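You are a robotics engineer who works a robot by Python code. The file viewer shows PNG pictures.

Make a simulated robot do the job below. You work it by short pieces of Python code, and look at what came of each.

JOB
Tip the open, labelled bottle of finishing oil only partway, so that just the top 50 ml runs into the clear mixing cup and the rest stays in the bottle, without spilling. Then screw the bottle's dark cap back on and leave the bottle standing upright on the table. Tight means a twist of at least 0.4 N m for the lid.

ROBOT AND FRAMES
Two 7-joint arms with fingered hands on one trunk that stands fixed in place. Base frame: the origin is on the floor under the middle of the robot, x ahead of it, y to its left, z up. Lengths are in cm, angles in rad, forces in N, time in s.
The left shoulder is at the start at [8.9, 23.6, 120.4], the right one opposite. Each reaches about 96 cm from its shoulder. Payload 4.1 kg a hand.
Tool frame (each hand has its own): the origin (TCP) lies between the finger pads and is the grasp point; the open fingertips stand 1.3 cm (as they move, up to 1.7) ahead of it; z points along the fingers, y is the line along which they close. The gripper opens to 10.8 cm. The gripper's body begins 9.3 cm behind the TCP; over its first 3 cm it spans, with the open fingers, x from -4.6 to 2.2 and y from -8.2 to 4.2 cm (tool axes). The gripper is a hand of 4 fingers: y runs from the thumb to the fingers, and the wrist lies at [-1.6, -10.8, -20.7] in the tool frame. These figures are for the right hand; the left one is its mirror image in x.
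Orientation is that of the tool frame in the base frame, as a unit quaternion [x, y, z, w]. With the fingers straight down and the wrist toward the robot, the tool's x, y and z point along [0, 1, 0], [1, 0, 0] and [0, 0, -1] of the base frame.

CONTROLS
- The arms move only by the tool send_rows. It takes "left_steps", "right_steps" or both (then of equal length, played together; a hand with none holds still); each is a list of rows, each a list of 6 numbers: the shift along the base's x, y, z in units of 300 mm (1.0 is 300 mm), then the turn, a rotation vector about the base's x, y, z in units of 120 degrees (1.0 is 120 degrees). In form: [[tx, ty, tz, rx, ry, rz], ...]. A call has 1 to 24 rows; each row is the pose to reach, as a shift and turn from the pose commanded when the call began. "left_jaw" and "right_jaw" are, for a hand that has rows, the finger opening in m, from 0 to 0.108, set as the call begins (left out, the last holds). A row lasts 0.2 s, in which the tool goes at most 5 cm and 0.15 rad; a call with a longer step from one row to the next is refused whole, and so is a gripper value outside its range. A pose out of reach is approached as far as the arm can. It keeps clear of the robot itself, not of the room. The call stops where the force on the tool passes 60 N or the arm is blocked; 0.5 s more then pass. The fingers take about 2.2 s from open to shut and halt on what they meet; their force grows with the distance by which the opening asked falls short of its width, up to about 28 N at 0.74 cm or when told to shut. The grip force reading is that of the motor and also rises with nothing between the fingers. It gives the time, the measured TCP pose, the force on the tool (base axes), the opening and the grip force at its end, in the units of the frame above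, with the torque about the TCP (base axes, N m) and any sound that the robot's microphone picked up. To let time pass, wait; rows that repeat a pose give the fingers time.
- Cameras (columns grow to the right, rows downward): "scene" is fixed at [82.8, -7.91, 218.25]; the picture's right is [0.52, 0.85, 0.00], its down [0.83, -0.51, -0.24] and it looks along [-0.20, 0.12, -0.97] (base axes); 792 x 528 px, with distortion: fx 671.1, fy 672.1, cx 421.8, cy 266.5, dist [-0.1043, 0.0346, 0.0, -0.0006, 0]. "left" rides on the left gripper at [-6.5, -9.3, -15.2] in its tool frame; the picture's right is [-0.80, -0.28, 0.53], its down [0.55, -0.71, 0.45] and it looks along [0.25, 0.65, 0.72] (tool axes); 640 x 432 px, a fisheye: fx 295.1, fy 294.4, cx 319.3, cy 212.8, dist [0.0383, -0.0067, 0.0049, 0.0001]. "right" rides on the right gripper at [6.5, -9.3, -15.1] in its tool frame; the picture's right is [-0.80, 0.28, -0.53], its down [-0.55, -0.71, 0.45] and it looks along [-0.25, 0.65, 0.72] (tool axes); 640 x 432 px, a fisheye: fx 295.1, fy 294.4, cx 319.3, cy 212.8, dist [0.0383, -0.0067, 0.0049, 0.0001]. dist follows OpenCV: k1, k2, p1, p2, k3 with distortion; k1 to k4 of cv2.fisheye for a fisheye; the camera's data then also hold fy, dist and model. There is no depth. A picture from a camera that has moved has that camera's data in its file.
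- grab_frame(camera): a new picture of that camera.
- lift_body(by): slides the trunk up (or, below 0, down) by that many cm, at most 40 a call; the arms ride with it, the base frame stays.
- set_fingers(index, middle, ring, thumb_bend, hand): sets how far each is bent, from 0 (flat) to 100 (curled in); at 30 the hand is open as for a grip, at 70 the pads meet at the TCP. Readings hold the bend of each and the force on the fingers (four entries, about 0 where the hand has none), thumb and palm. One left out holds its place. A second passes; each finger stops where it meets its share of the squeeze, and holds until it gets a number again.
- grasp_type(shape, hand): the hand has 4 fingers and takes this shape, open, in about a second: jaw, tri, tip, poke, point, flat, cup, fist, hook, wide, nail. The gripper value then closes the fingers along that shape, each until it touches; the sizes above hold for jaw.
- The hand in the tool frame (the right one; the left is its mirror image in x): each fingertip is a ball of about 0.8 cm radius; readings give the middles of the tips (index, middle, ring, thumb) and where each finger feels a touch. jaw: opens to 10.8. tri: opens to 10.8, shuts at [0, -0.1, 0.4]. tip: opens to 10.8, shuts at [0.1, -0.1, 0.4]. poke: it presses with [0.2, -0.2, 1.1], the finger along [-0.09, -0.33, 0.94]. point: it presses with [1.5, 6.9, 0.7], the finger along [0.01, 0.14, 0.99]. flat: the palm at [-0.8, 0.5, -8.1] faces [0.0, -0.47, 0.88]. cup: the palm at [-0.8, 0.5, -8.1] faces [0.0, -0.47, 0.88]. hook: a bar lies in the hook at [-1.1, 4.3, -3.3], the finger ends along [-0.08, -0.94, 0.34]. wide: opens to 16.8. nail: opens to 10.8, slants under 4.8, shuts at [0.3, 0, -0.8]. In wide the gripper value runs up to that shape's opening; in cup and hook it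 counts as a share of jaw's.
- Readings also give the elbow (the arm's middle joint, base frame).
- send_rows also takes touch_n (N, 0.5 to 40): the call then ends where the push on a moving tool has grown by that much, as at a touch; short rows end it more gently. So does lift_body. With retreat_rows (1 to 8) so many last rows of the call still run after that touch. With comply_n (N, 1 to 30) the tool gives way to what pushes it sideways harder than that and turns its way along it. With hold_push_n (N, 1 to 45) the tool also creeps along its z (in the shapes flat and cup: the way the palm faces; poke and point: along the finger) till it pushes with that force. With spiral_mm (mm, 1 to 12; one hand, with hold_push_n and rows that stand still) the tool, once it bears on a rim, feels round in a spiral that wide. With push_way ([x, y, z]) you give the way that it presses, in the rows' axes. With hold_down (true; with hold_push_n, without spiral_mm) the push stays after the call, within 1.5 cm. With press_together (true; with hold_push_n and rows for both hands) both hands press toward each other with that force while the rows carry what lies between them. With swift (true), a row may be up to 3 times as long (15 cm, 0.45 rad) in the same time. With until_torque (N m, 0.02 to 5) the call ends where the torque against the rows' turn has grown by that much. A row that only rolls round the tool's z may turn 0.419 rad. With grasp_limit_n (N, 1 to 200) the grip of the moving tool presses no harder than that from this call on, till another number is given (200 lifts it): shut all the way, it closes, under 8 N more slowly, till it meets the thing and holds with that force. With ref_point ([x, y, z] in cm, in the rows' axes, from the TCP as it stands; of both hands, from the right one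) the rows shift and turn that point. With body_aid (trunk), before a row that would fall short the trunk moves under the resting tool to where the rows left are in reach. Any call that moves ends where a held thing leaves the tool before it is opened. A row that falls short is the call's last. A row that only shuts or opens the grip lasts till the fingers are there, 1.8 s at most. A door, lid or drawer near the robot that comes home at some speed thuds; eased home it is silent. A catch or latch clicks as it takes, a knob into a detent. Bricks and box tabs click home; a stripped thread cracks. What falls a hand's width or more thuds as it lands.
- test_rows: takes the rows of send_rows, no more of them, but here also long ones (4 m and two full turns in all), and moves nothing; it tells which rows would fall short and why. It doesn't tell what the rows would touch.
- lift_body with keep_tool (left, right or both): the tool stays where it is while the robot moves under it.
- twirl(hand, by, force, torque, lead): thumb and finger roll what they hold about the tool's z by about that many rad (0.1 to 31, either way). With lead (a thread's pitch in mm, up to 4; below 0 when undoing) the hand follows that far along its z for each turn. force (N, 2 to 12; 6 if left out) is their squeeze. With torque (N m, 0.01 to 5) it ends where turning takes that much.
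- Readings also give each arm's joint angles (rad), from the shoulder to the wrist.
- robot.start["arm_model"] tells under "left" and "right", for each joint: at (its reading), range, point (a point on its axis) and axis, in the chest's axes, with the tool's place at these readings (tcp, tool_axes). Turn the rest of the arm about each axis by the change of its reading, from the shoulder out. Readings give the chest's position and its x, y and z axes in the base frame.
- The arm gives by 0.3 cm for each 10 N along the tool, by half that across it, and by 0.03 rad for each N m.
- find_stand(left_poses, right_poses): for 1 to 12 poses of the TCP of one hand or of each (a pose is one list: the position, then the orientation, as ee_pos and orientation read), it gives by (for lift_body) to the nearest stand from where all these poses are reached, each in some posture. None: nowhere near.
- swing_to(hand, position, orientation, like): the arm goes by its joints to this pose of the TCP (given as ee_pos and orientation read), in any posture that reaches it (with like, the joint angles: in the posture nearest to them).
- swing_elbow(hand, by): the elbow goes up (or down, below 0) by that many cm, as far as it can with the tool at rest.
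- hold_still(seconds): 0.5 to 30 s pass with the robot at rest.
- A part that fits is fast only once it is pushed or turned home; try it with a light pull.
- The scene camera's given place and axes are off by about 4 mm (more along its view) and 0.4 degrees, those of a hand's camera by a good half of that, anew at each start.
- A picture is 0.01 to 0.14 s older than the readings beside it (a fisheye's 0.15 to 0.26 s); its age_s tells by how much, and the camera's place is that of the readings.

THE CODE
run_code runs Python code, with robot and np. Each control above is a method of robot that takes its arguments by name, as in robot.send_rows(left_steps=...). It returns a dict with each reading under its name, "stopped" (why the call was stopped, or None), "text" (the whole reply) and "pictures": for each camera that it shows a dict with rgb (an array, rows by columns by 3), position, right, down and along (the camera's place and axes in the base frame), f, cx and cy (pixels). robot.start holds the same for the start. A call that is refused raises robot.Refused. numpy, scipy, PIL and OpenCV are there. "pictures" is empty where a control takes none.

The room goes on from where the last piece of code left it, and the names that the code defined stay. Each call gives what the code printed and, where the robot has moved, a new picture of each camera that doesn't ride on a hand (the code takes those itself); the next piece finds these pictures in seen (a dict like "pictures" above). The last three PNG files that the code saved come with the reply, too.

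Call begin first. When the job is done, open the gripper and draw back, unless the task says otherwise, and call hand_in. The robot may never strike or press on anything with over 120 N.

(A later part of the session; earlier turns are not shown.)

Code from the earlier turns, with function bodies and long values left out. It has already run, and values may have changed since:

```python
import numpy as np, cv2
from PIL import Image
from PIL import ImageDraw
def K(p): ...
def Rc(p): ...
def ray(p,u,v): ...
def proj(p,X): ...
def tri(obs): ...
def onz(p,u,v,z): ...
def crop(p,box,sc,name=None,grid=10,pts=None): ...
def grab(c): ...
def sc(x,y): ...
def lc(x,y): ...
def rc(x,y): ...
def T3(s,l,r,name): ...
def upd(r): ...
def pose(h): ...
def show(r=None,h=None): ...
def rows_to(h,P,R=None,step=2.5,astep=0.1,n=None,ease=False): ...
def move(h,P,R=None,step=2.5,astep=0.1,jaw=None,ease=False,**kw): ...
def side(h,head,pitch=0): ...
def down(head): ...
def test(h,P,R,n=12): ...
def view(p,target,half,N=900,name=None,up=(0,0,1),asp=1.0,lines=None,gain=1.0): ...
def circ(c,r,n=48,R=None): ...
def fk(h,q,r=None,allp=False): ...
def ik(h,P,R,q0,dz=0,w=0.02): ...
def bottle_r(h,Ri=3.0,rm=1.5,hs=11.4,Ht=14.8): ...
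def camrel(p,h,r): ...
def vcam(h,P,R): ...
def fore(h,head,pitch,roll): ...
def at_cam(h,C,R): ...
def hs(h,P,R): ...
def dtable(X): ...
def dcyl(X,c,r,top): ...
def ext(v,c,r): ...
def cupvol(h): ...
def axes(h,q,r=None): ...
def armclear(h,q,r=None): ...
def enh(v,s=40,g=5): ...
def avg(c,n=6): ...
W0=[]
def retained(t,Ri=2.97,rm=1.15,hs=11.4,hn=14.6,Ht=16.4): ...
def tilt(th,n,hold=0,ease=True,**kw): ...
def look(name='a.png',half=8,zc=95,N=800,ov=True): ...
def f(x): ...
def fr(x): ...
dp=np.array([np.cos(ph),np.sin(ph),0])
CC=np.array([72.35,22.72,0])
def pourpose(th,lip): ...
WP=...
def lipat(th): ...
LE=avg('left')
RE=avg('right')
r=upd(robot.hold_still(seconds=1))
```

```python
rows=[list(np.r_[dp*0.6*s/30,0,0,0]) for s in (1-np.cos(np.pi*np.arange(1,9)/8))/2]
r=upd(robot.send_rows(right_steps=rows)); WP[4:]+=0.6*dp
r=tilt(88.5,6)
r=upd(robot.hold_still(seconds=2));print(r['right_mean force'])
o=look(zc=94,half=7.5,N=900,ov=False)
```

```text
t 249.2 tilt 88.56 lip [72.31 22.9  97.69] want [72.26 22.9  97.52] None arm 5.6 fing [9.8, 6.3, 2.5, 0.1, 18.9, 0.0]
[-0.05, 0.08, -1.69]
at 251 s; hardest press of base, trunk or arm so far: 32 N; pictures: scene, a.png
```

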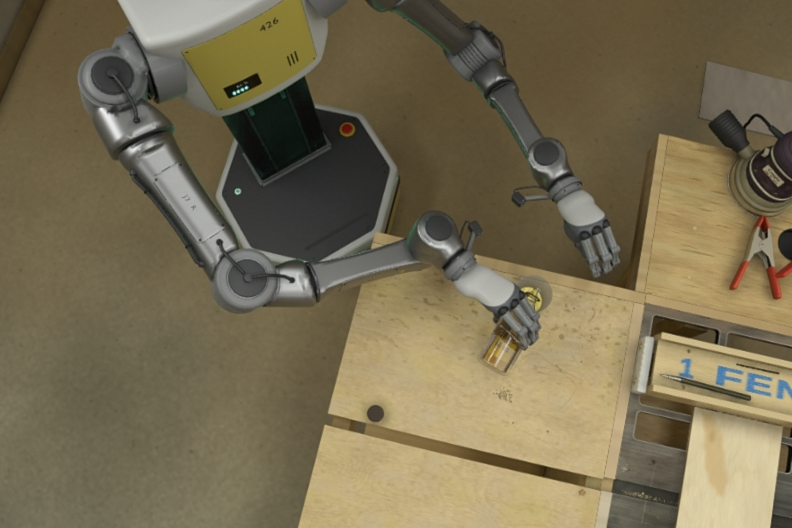

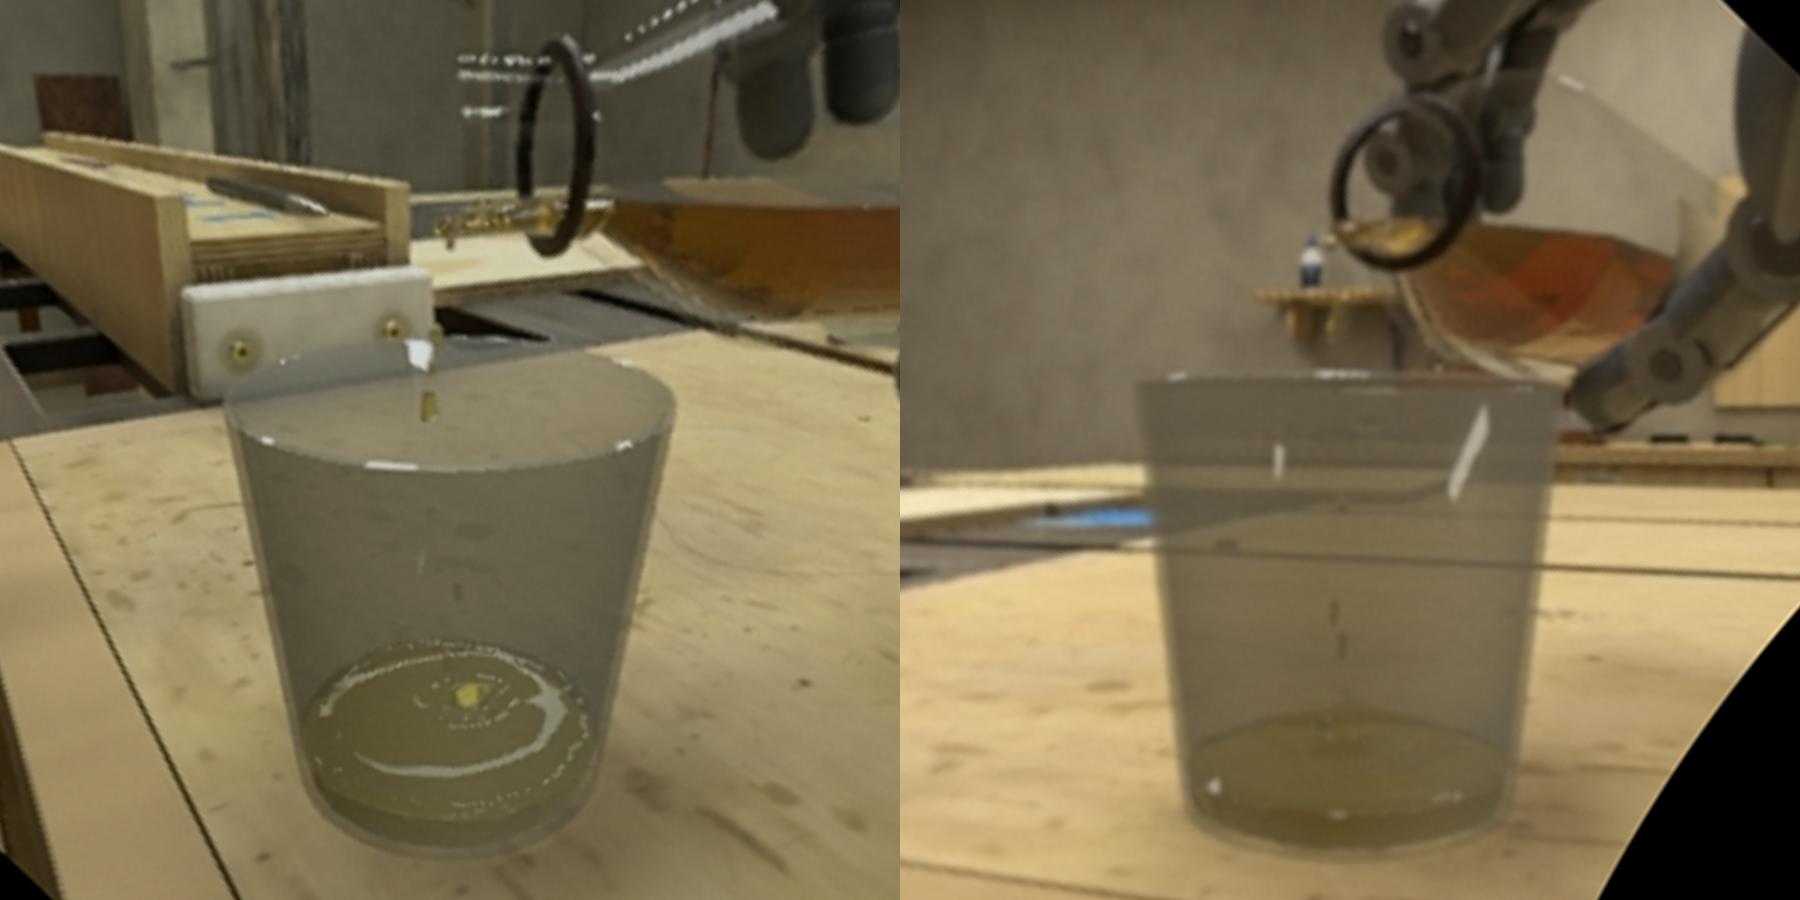

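```python
ri=2.67;sl=0.113
def cupvol(h): r2=ri+sl*h; return np.pi*h/3*(ri*ri+ri*r2+r2*r2)
hh=np.linspace(0,5,501);vv=cupvol(hh)
def hof(V): return np.interp(V,vv,hh)
ZI={'left':88.30,'right':88.17}
def level(name='b.png',ims=None,half=3.6,N=900,zc=89.7):
    out=[];vs={}
    for c in ['right','left']:
        p=ims[c] if ims else grab(c)
        v=view(p,CC+[0,0,zc],half,N=N);vs[c]=v
        a=v['rgb'].astype(np.float32);a=np.clip((a-40)*2.0,0,255).astype(np.uint8)
        I=Image.fromarray(a);d=ImageDraw.Draw(I)
        for V in range(0,61,10):
            h=hof(V);e=ext(v,CC+[0,0,ZI[c]+h],ri+sl*h)
            d.line([N/2-40,e[3],N/2-10,e[3]],fill=(255,0,0));d.text((N/2-60,e[3]-5),str(V),fill=(255,0,0))
            d.line([N/2+10,e[2],N/2+40,e[2]],fill=(0,255,255));d.text((N/2+45,e[2]-5),str(V),fill=(0,255,255))
        out.append(np.array(I))
    Image.fromarray(np.hstack(out)).save(name);return vs
level('c.png',ims={'left':LE,'right':RE})
r=tilt(89.5,6)
r=upd(robot.hold_still(seconds=2));print(r['right_mean force'])
o=look(zc=94,half=7.5,N=700,ov=False);vs=level(ims={'right':o[0],'left':o[1]})
```

```text
t 255.2 tilt 89.78 lip [72.39 22.93 97.56] want [72.26 22.9  97.48] None arm 5.7 fing [10.0, 6.3, 2.5, 0.0, 19.0, 0.0]
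[-0.04, 0.1, -1.64]
at 257 s; hardest press of base, trunk or arm so far: 32 N; pictures: scene, c.png, a.png, b.png
```

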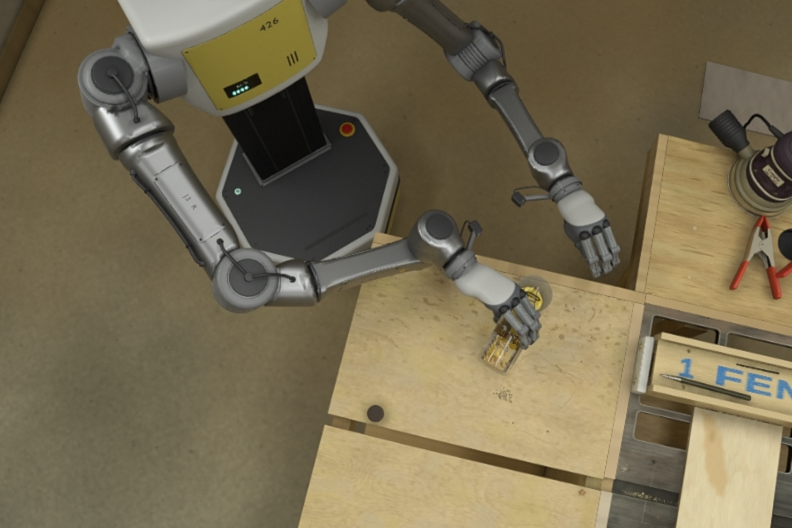

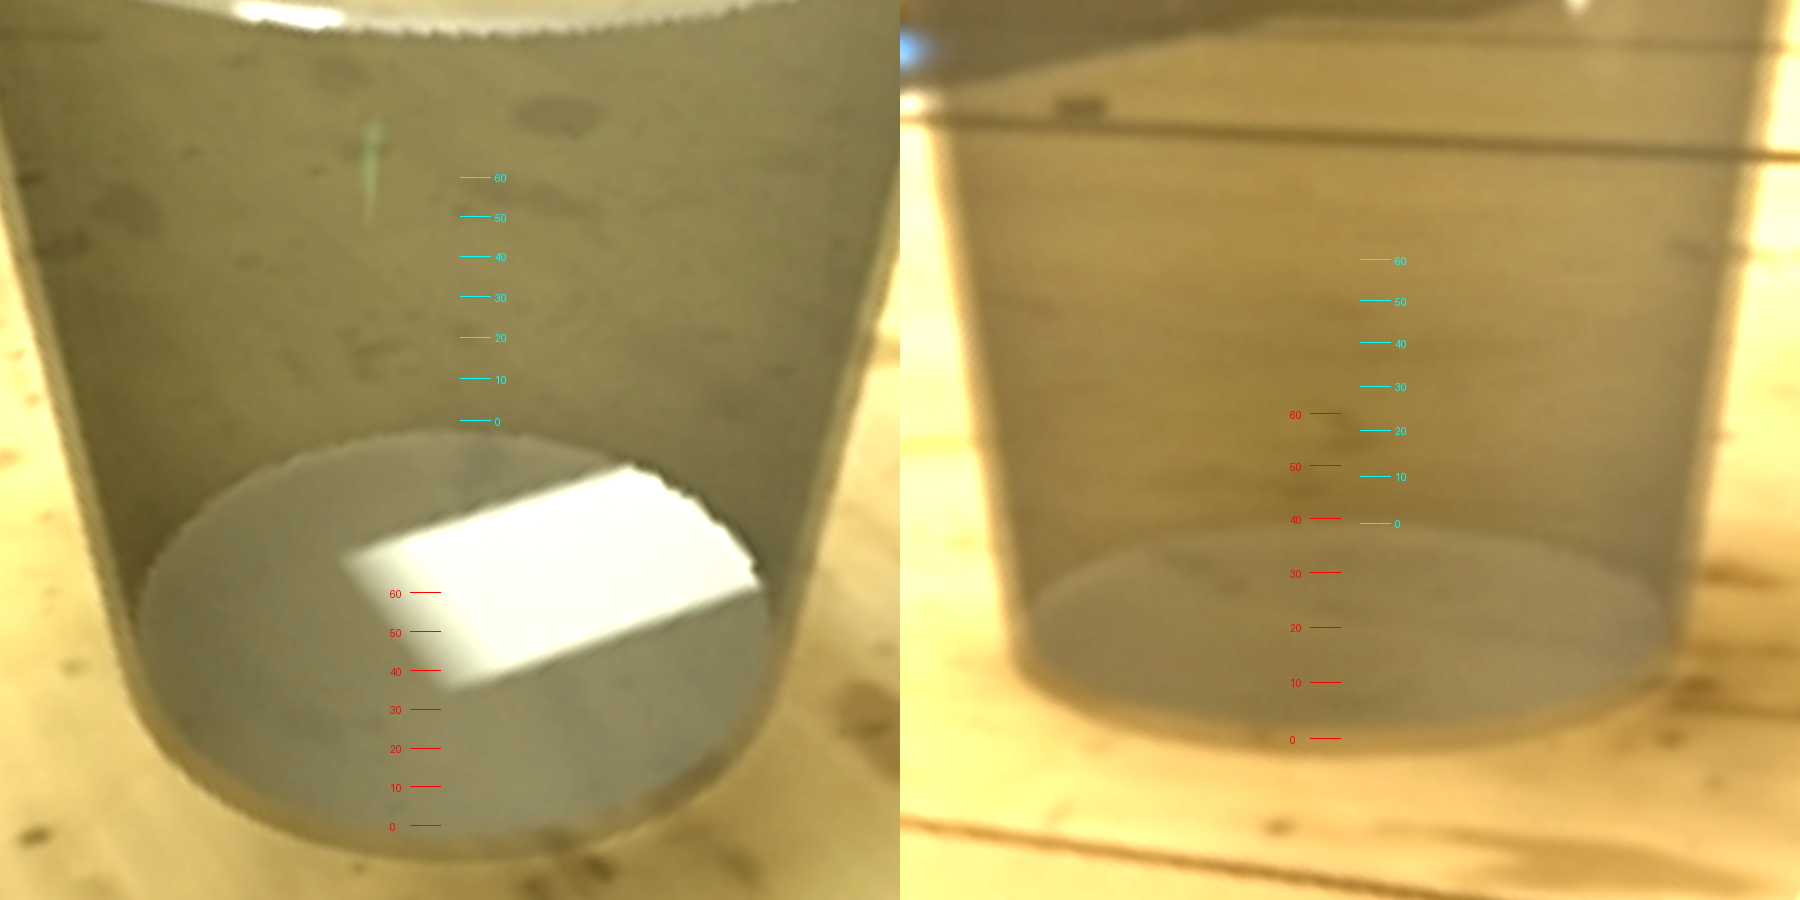

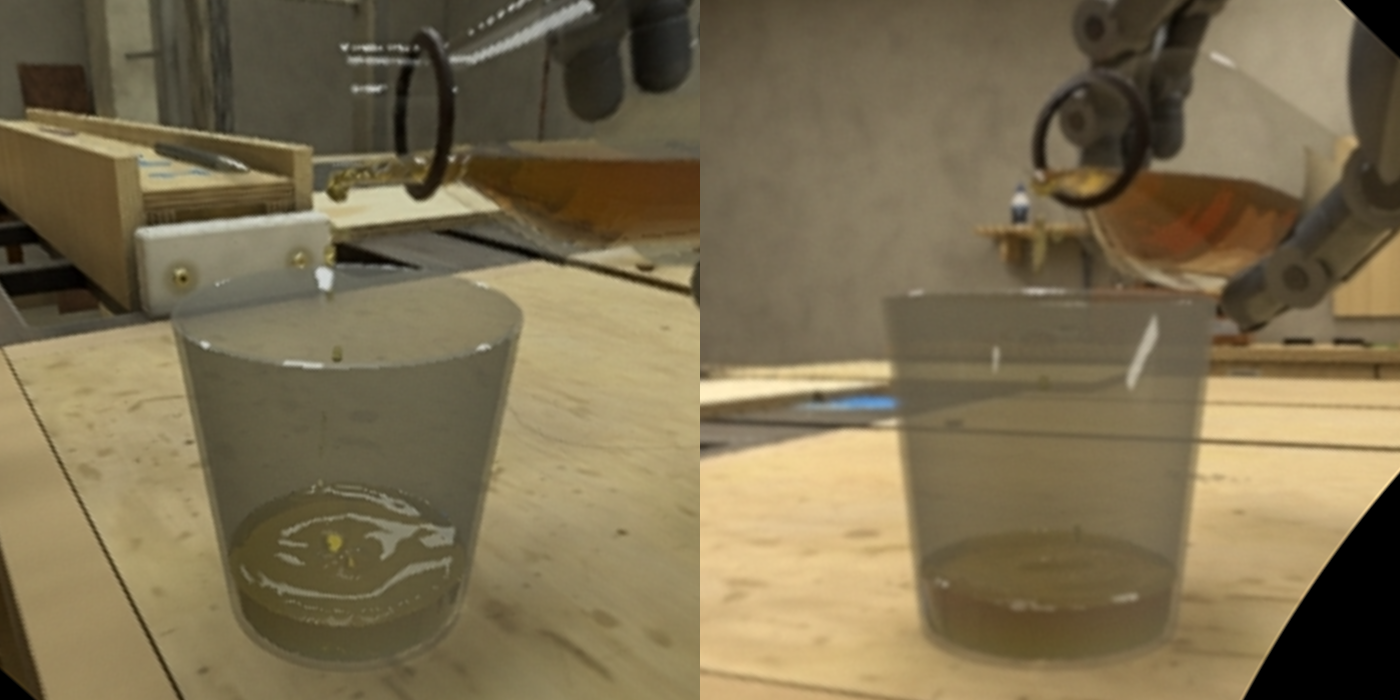

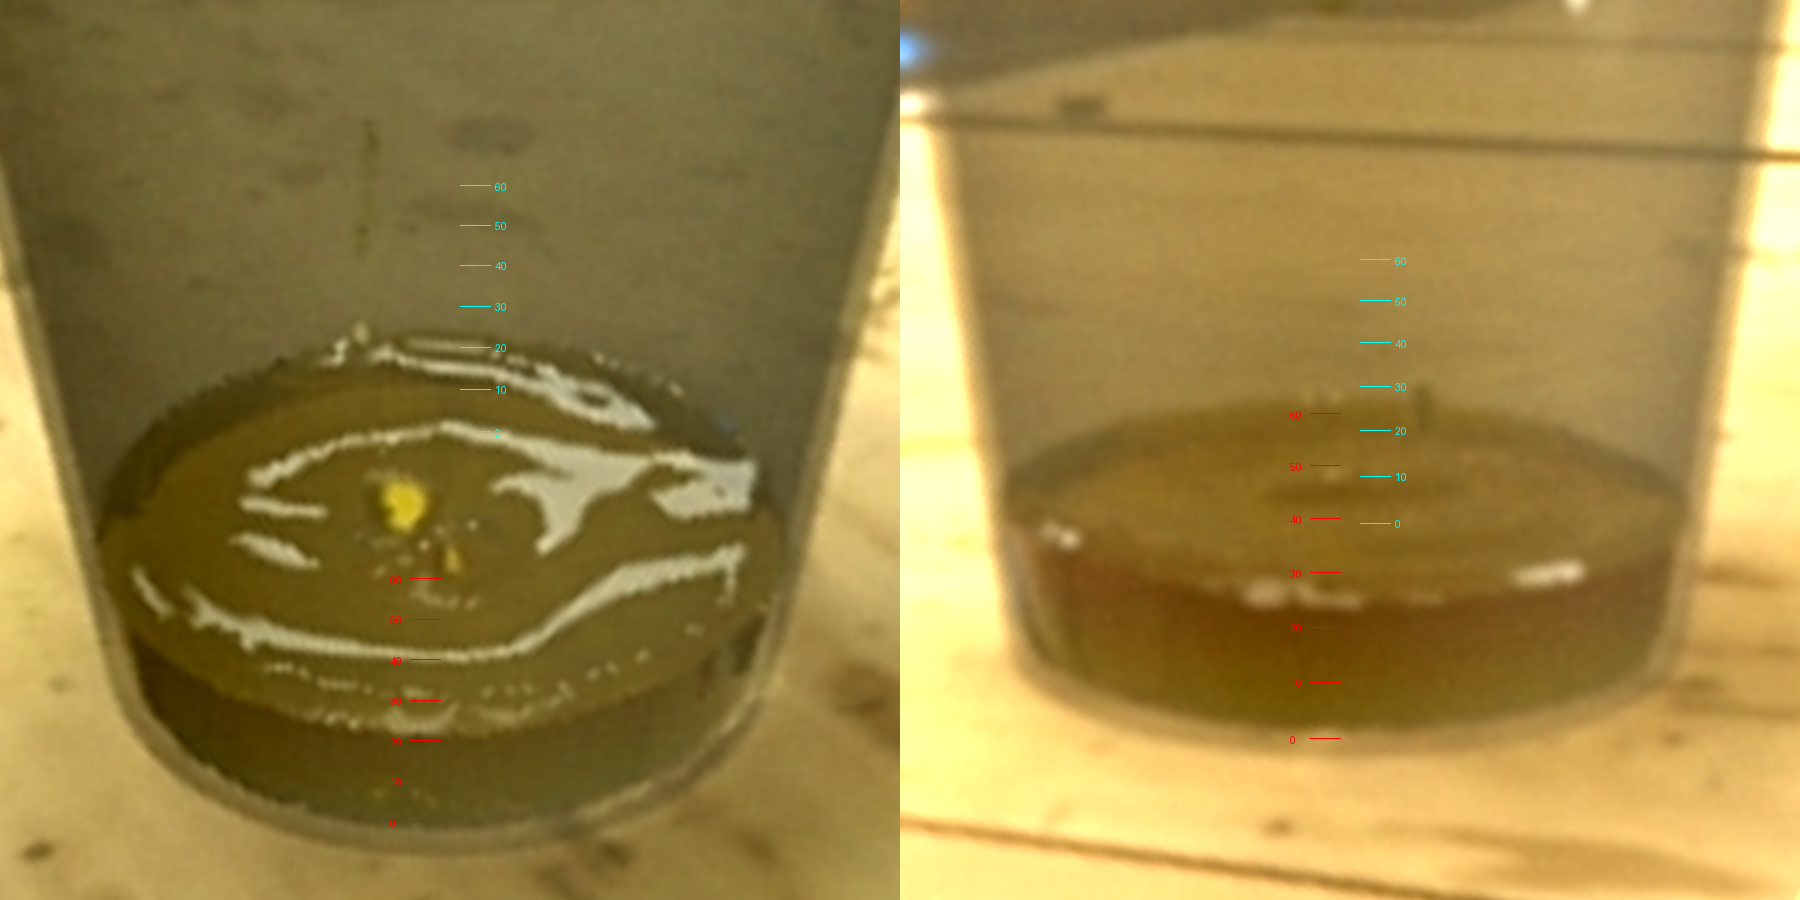

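```python
r=tilt(90.2,5)
r=upd(robot.hold_still(seconds=2));print(r['right_mean force'],r['clock'])
o=look(zc=94,half=7.5,N=600,ov=False);vs=level(ims={'right':o[0],'left':o[1]})
```

```text
t 260.9 tilt 90.3 lip [72.34 22.9  97.45] want [72.26 22.9  97.46] None arm 5.8 fing [10.2, 6.6, 2.7, 0.0, 19.4, 0.0]
[0.0, 0.23, -1.35] 263.0
at 263 s; hardest press of base, trunk or arm so far: 32 N; pictures: scene, a.png, b.png
```

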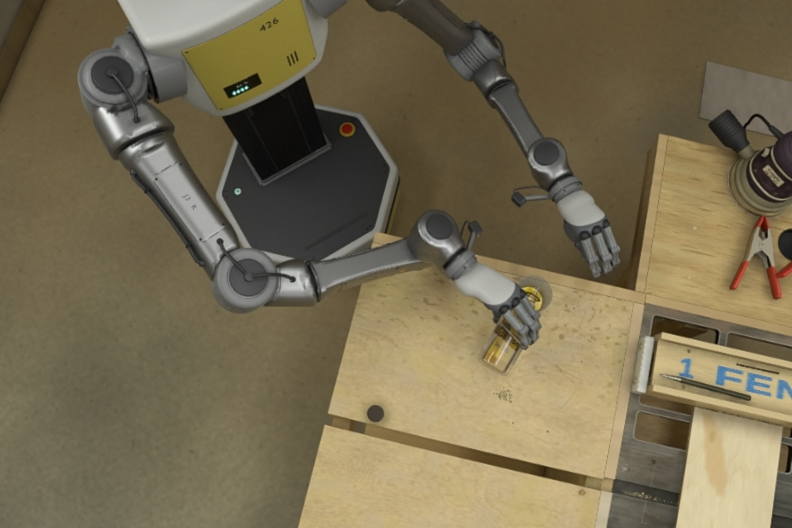

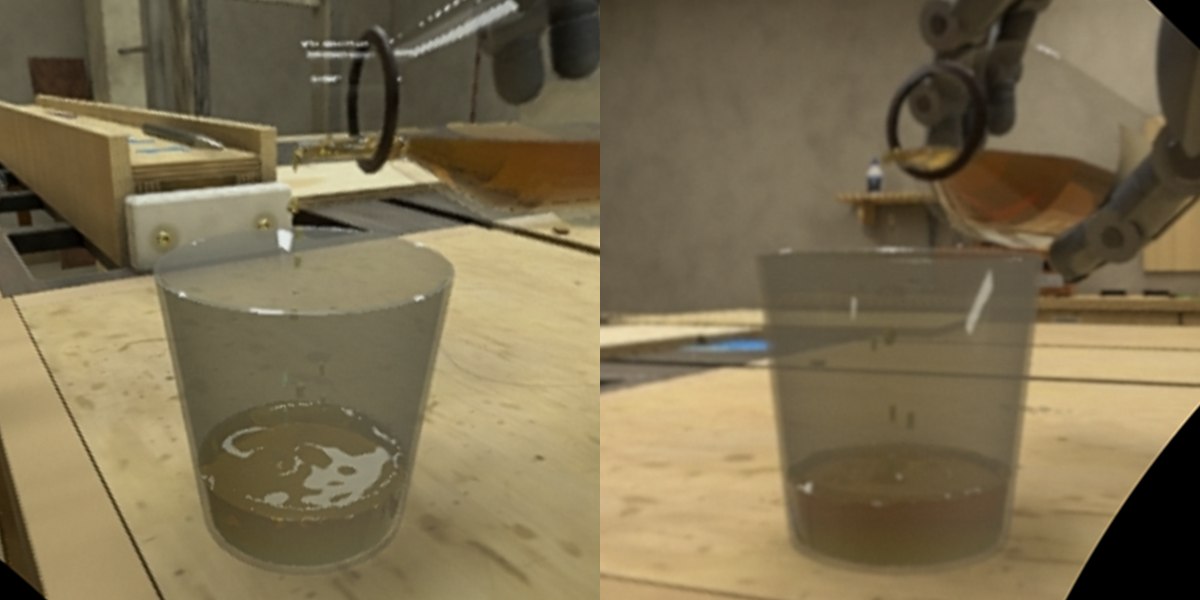

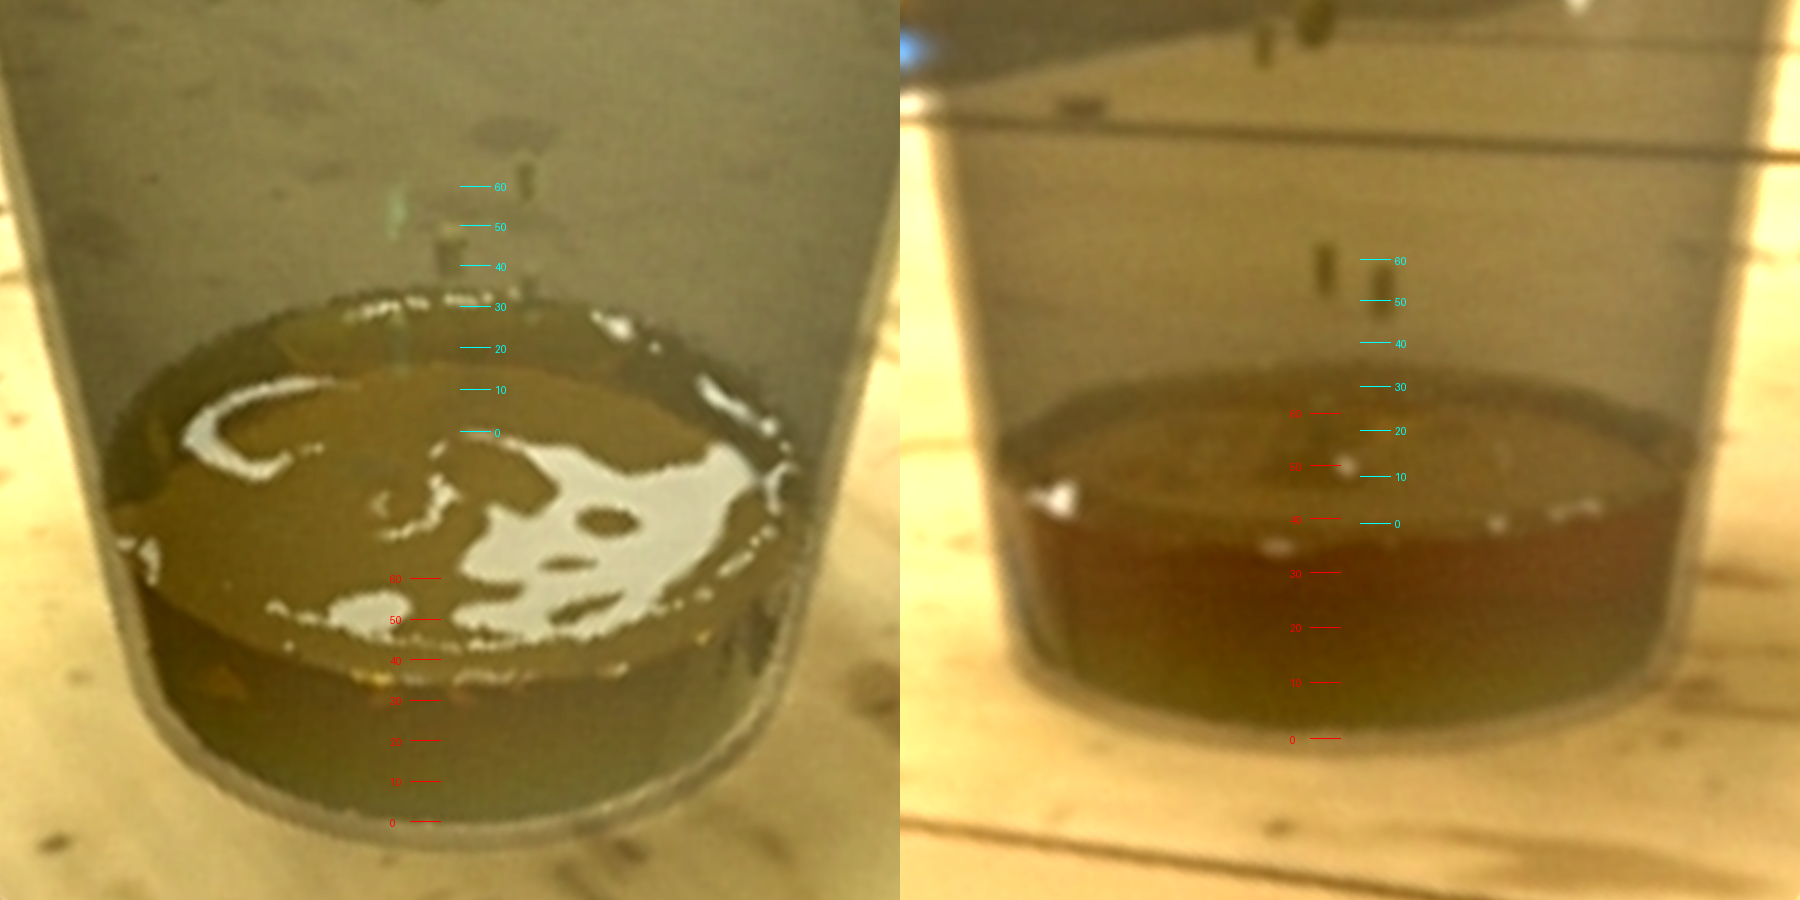

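```python
r=upd(robot.hold_still(seconds=2));print(r['clock'])
r=tilt(85,8)
r=upd(robot.hold_still(seconds=3))
W1=[]
for i in range(2):
    r=upd(robot.hold_still(seconds=30));W1.append(r['right_mean force']);print(r['right_mean force'],r['clock'])
o=look(zc=94,half=7.5,N=600,ov=False);vs=level(ims={'right':avg('right'),'left':avg('left')})
```

```text
267.2
t 269.3 tilt 85.53 lip [72.37 22.91 97.7 ] want [72.26 22.9  97.63] None arm 5.6 fing [10.1, 6.6, 2.7, 0.0, 19.4, 0.0]
[0.0, 0.0, -1.48] 302.4
[0.0, 0.0, -1.51] 332.4
at 332 s; hardest press of base, trunk or arm so far: 32 N; pictures: scene, a.png, b.png
```

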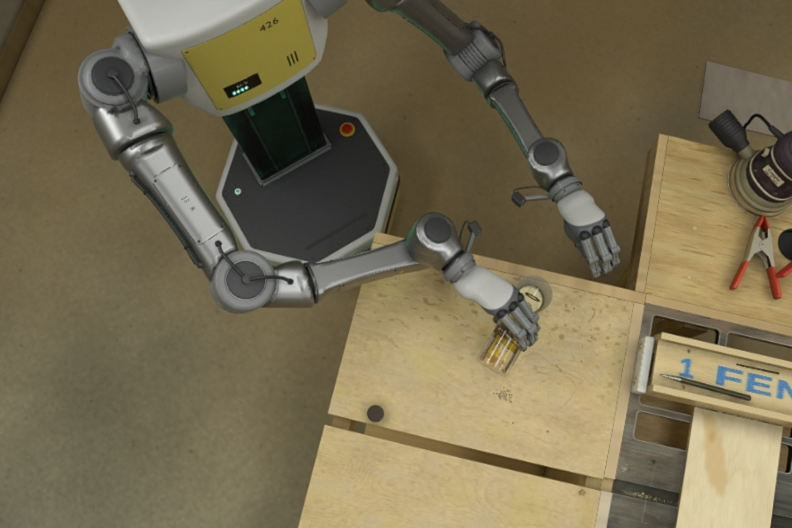

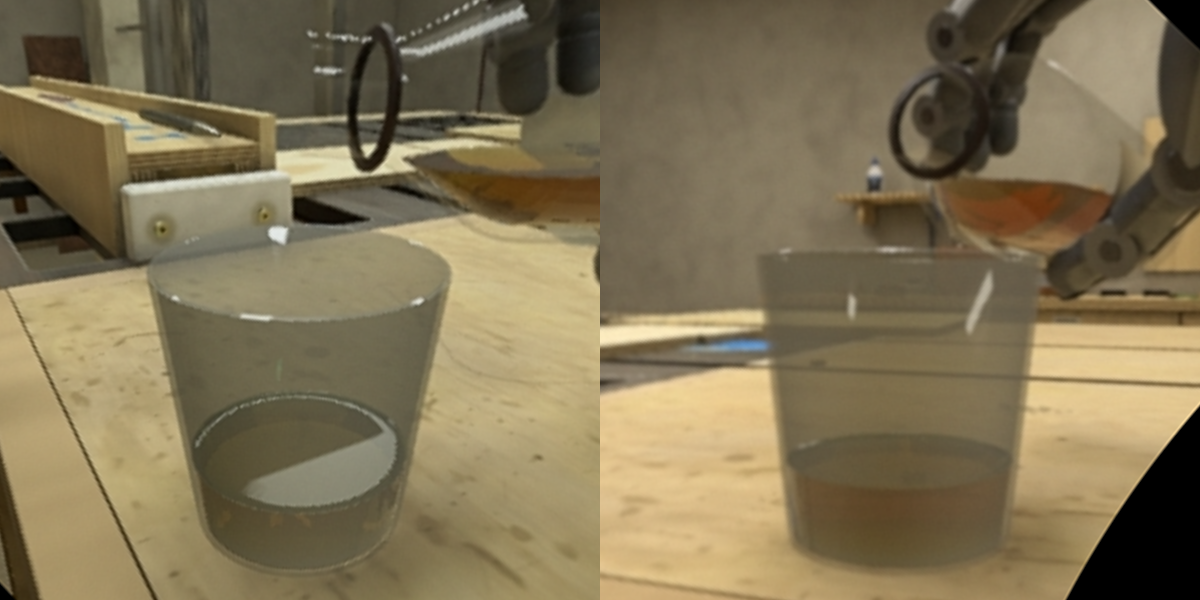

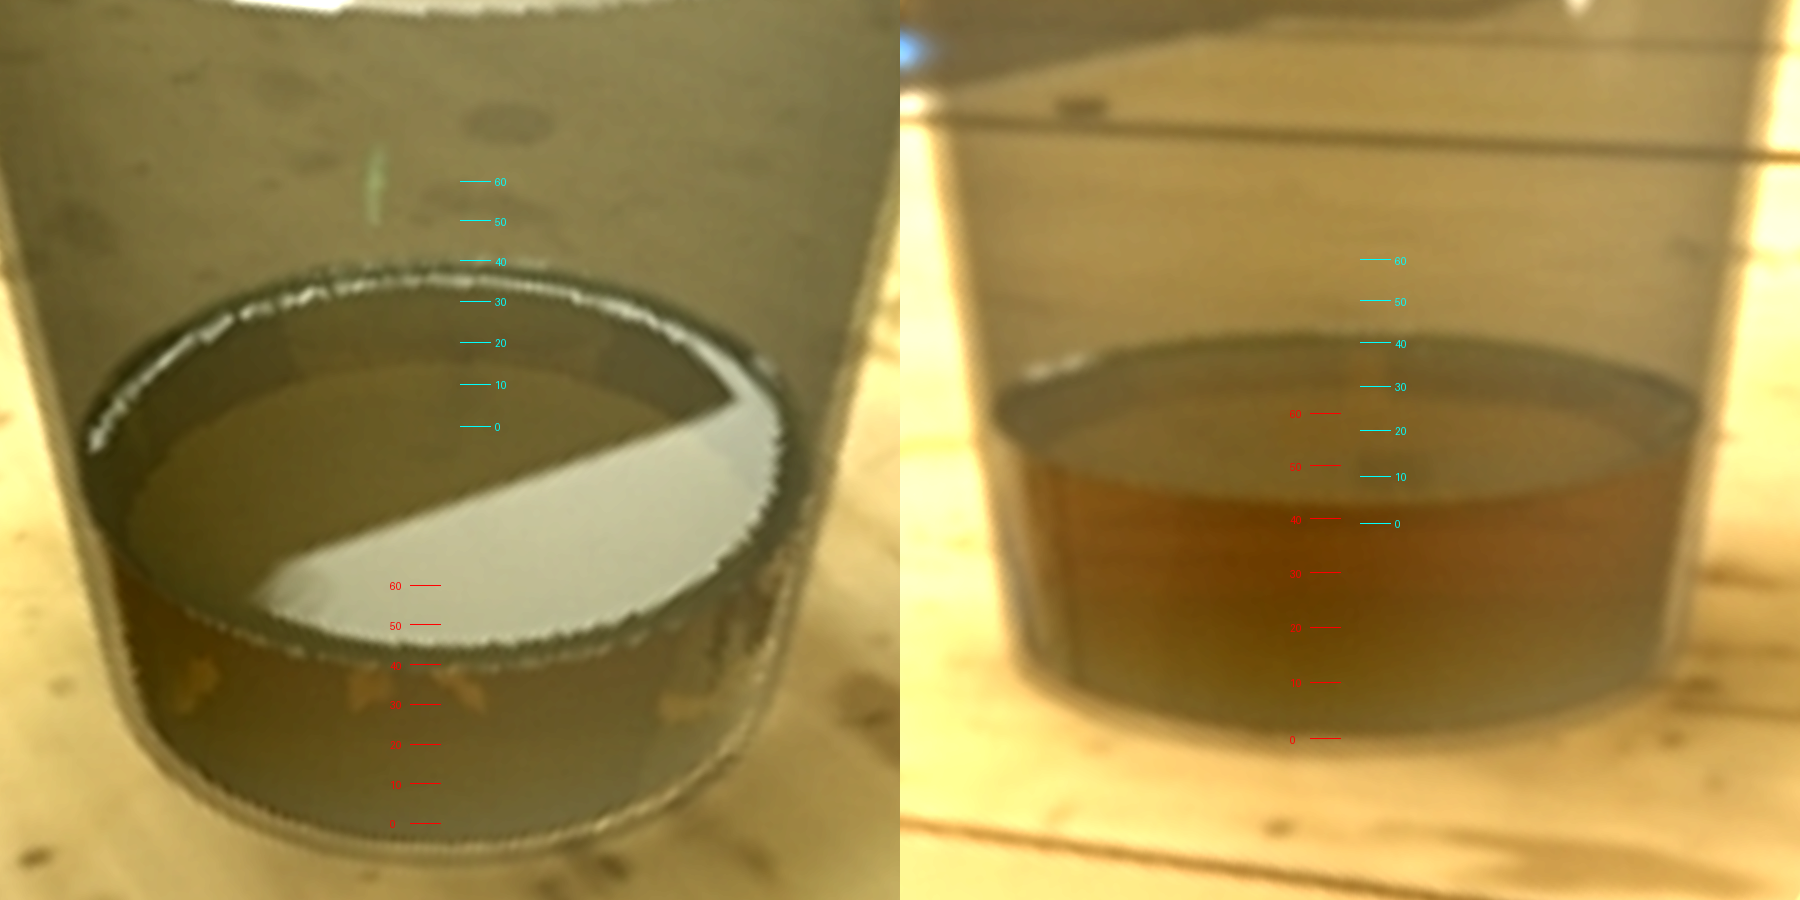

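```python
r=tilt(89,8)
r=tilt(90.6,6)
r=upd(robot.hold_still(seconds=2.5));print(r['clock'])
r=tilt(85,8)
r=upd(robot.hold_still(seconds=4))
vs=level(ims={'right':avg('right'),'left':avg('left')})
```

```text
t 334.5 tilt 89.26 lip [72.4  22.94 97.5 ] want [72.26 22.9  97.5 ] None arm 5.6 fing [10.0, 6.5, 2.6, 0.0, 19.3, 0.0]
t 336.2 tilt 90.68 lip [72.35 22.99 97.48] want [72.26 22.9  97.45] None arm 5.8 fing [10.2, 6.5, 2.7, 0.1, 19.3, 0.0]
338.8
t 341.0 tilt 85.38 lip [72.24 22.96 97.66] want [72.26 22.9  97.63] None arm 5.5 fing [10.0, 6.5, 2.7, 0.0, 19.1, 0.0]
at 345 s; hardest press of base, trunk or arm so far: 32 N; pictures: scene, b.png
```

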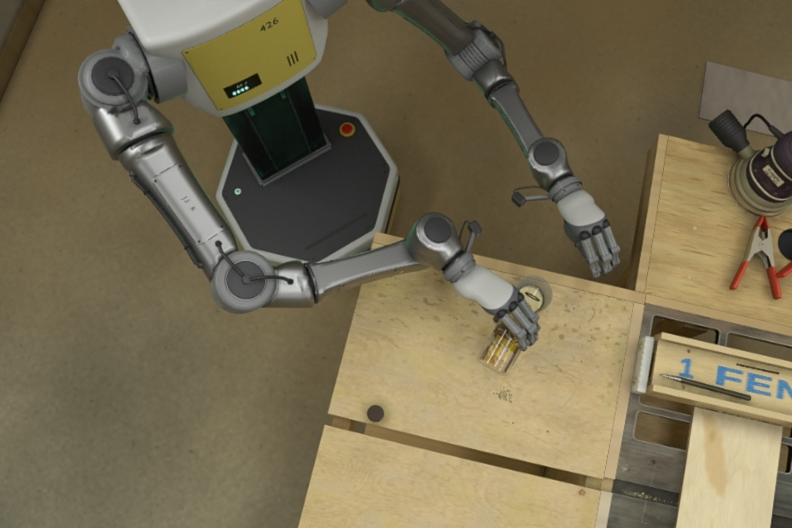

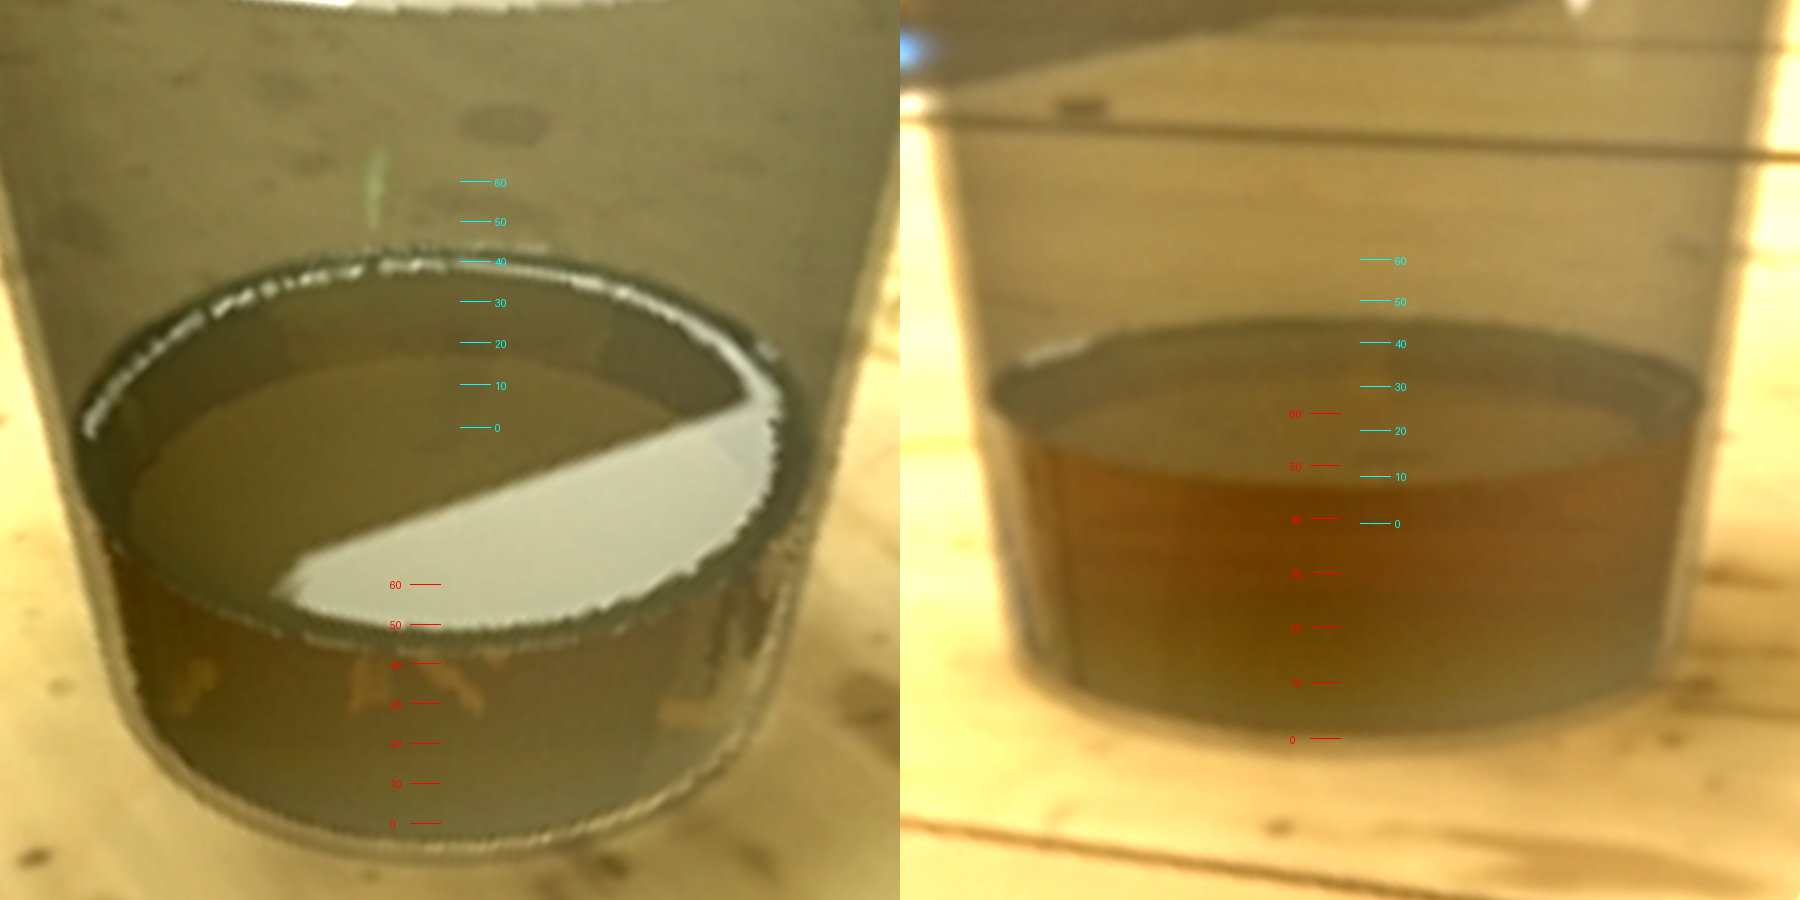

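```python
r=tilt(89.3,8)
r=tilt(91.1,6)
r=upd(robot.hold_still(seconds=3.0));print(r['clock'])
r=tilt(85,8)
r=upd(robot.hold_still(seconds=4))
W2=[]
for i in range(2):
    r=upd(robot.hold_still(seconds=30));W2.append(r['right_mean force']);print(r['right_mean force'],r['clock'])
LF=avg('left');RF=avg('right')
vs=level(ims={'right':RF,'left':LF})
```

```text
t 347.1 tilt 89.52 lip [72.26 23.05 97.51] want [72.26 22.9  97.49] None arm 5.7 fing [10.1, 6.4, 2.8, 0.0, 19.2, 0.0]
t 348.9 tilt 91.14 lip [72.3  22.96 97.5 ] want [72.26 22.9  97.43] None arm 5.7 fing [10.0, 6.4, 2.7, 0.0, 19.1, 0.1]
351.9
t 354.1 tilt 85.71 lip [72.27 23.   97.66] want [72.26 22.9  97.63] None arm 5.6 fing [9.9, 6.5, 2.7, 0.0, 19.2, 0.0]
[0.01, 0.0, -1.51] 388.1
[0.01, -0.01, -1.47] 418.1
at 418 s; hardest press of base, trunk or arm so far: 32 N; pictures: scene, b.png
```

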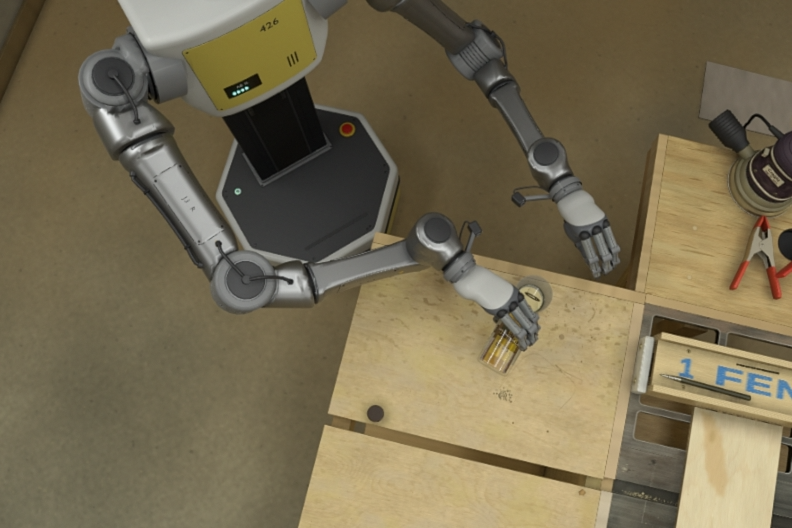

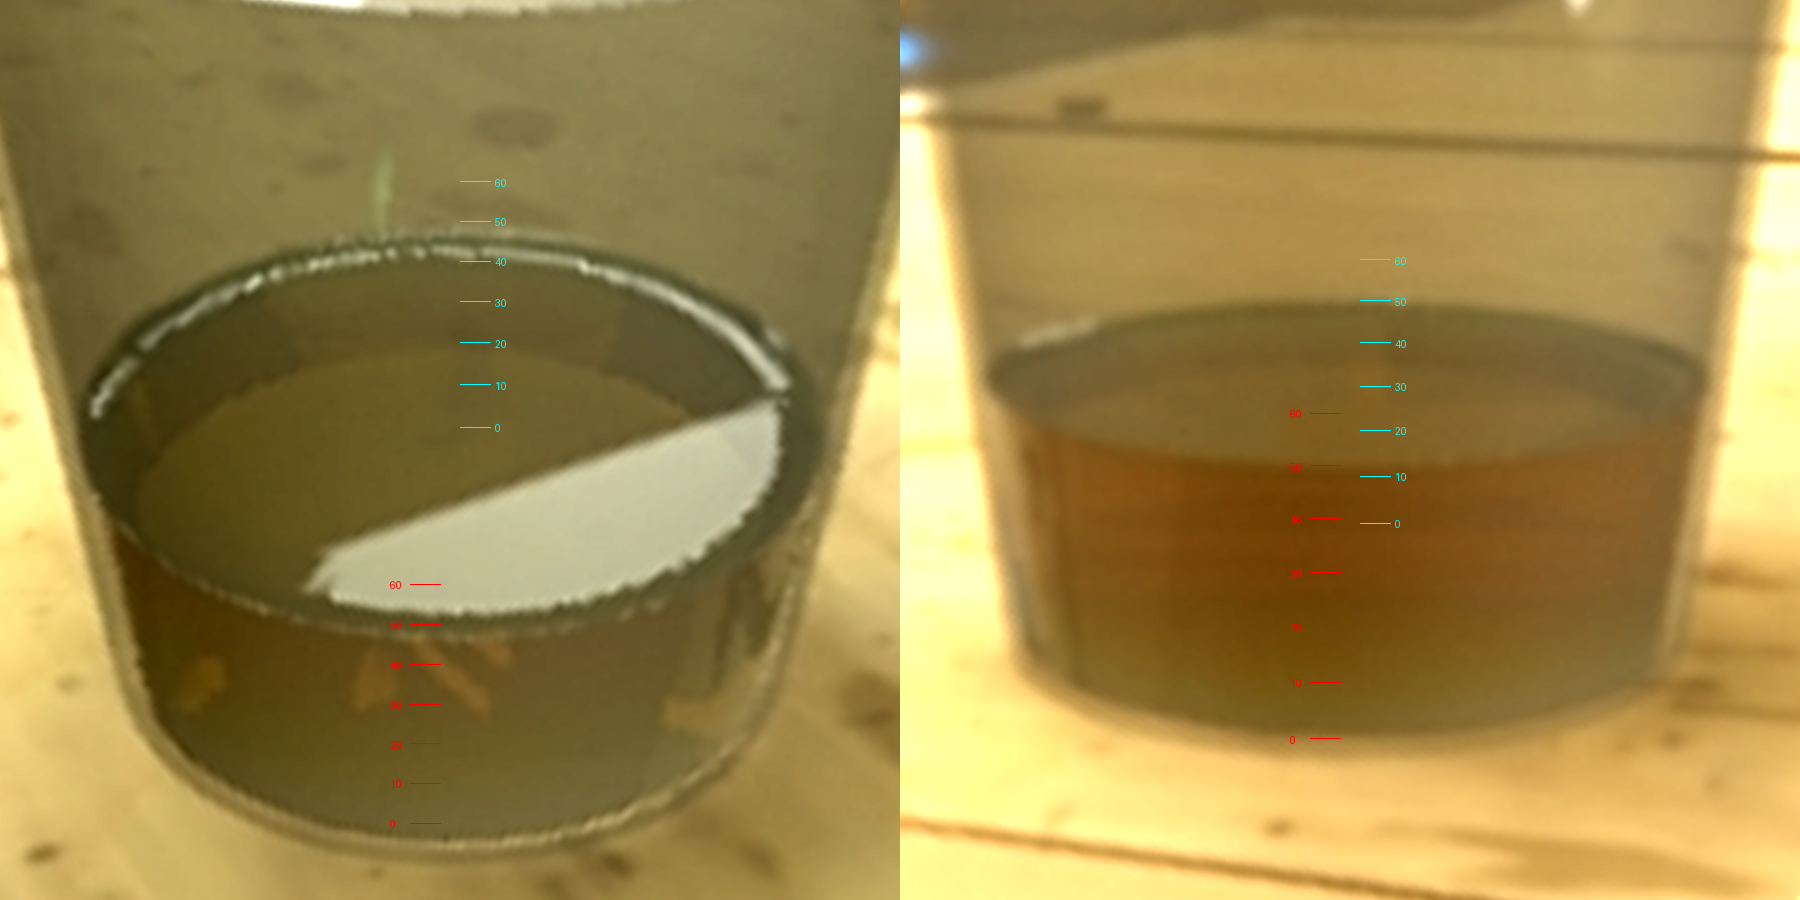

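```python
import time
t0=time.time()
for i in range(4):
    r=upd(robot.hold_still(seconds=30));W2.append(r['right_mean force']);print(r['right_mean force'],r['clock'])
print(time.time()-t0)
w0=np.mean(W0,0)[2];w2=np.mean(W2,0)[2];print(w0,w2,'grams',(w2-w0)/9.81*1000,'ml at .92',(w2-w0)/9.81*1000/.92)
vr=view(RF,CC+[0,0,90.3],1.6,N=700,asp=2.4,name='a.png',gain=1.6)
```

```text
[0.01, -0.01, -1.42] 448.1
[-0.06, 0.01, -1.46] 478.1
[0.06, 0.01, -1.46] 508.1
[-0.03, 0.04, -1.46] 538.1
223.27574753761292
-1.89 -1.4633333333333336 grams 43.49303431872235 ml at .92 47.27503730295908
at 538 s; hardest press of base, trunk or arm so far: 32 N; pictures: scene, a.png
```

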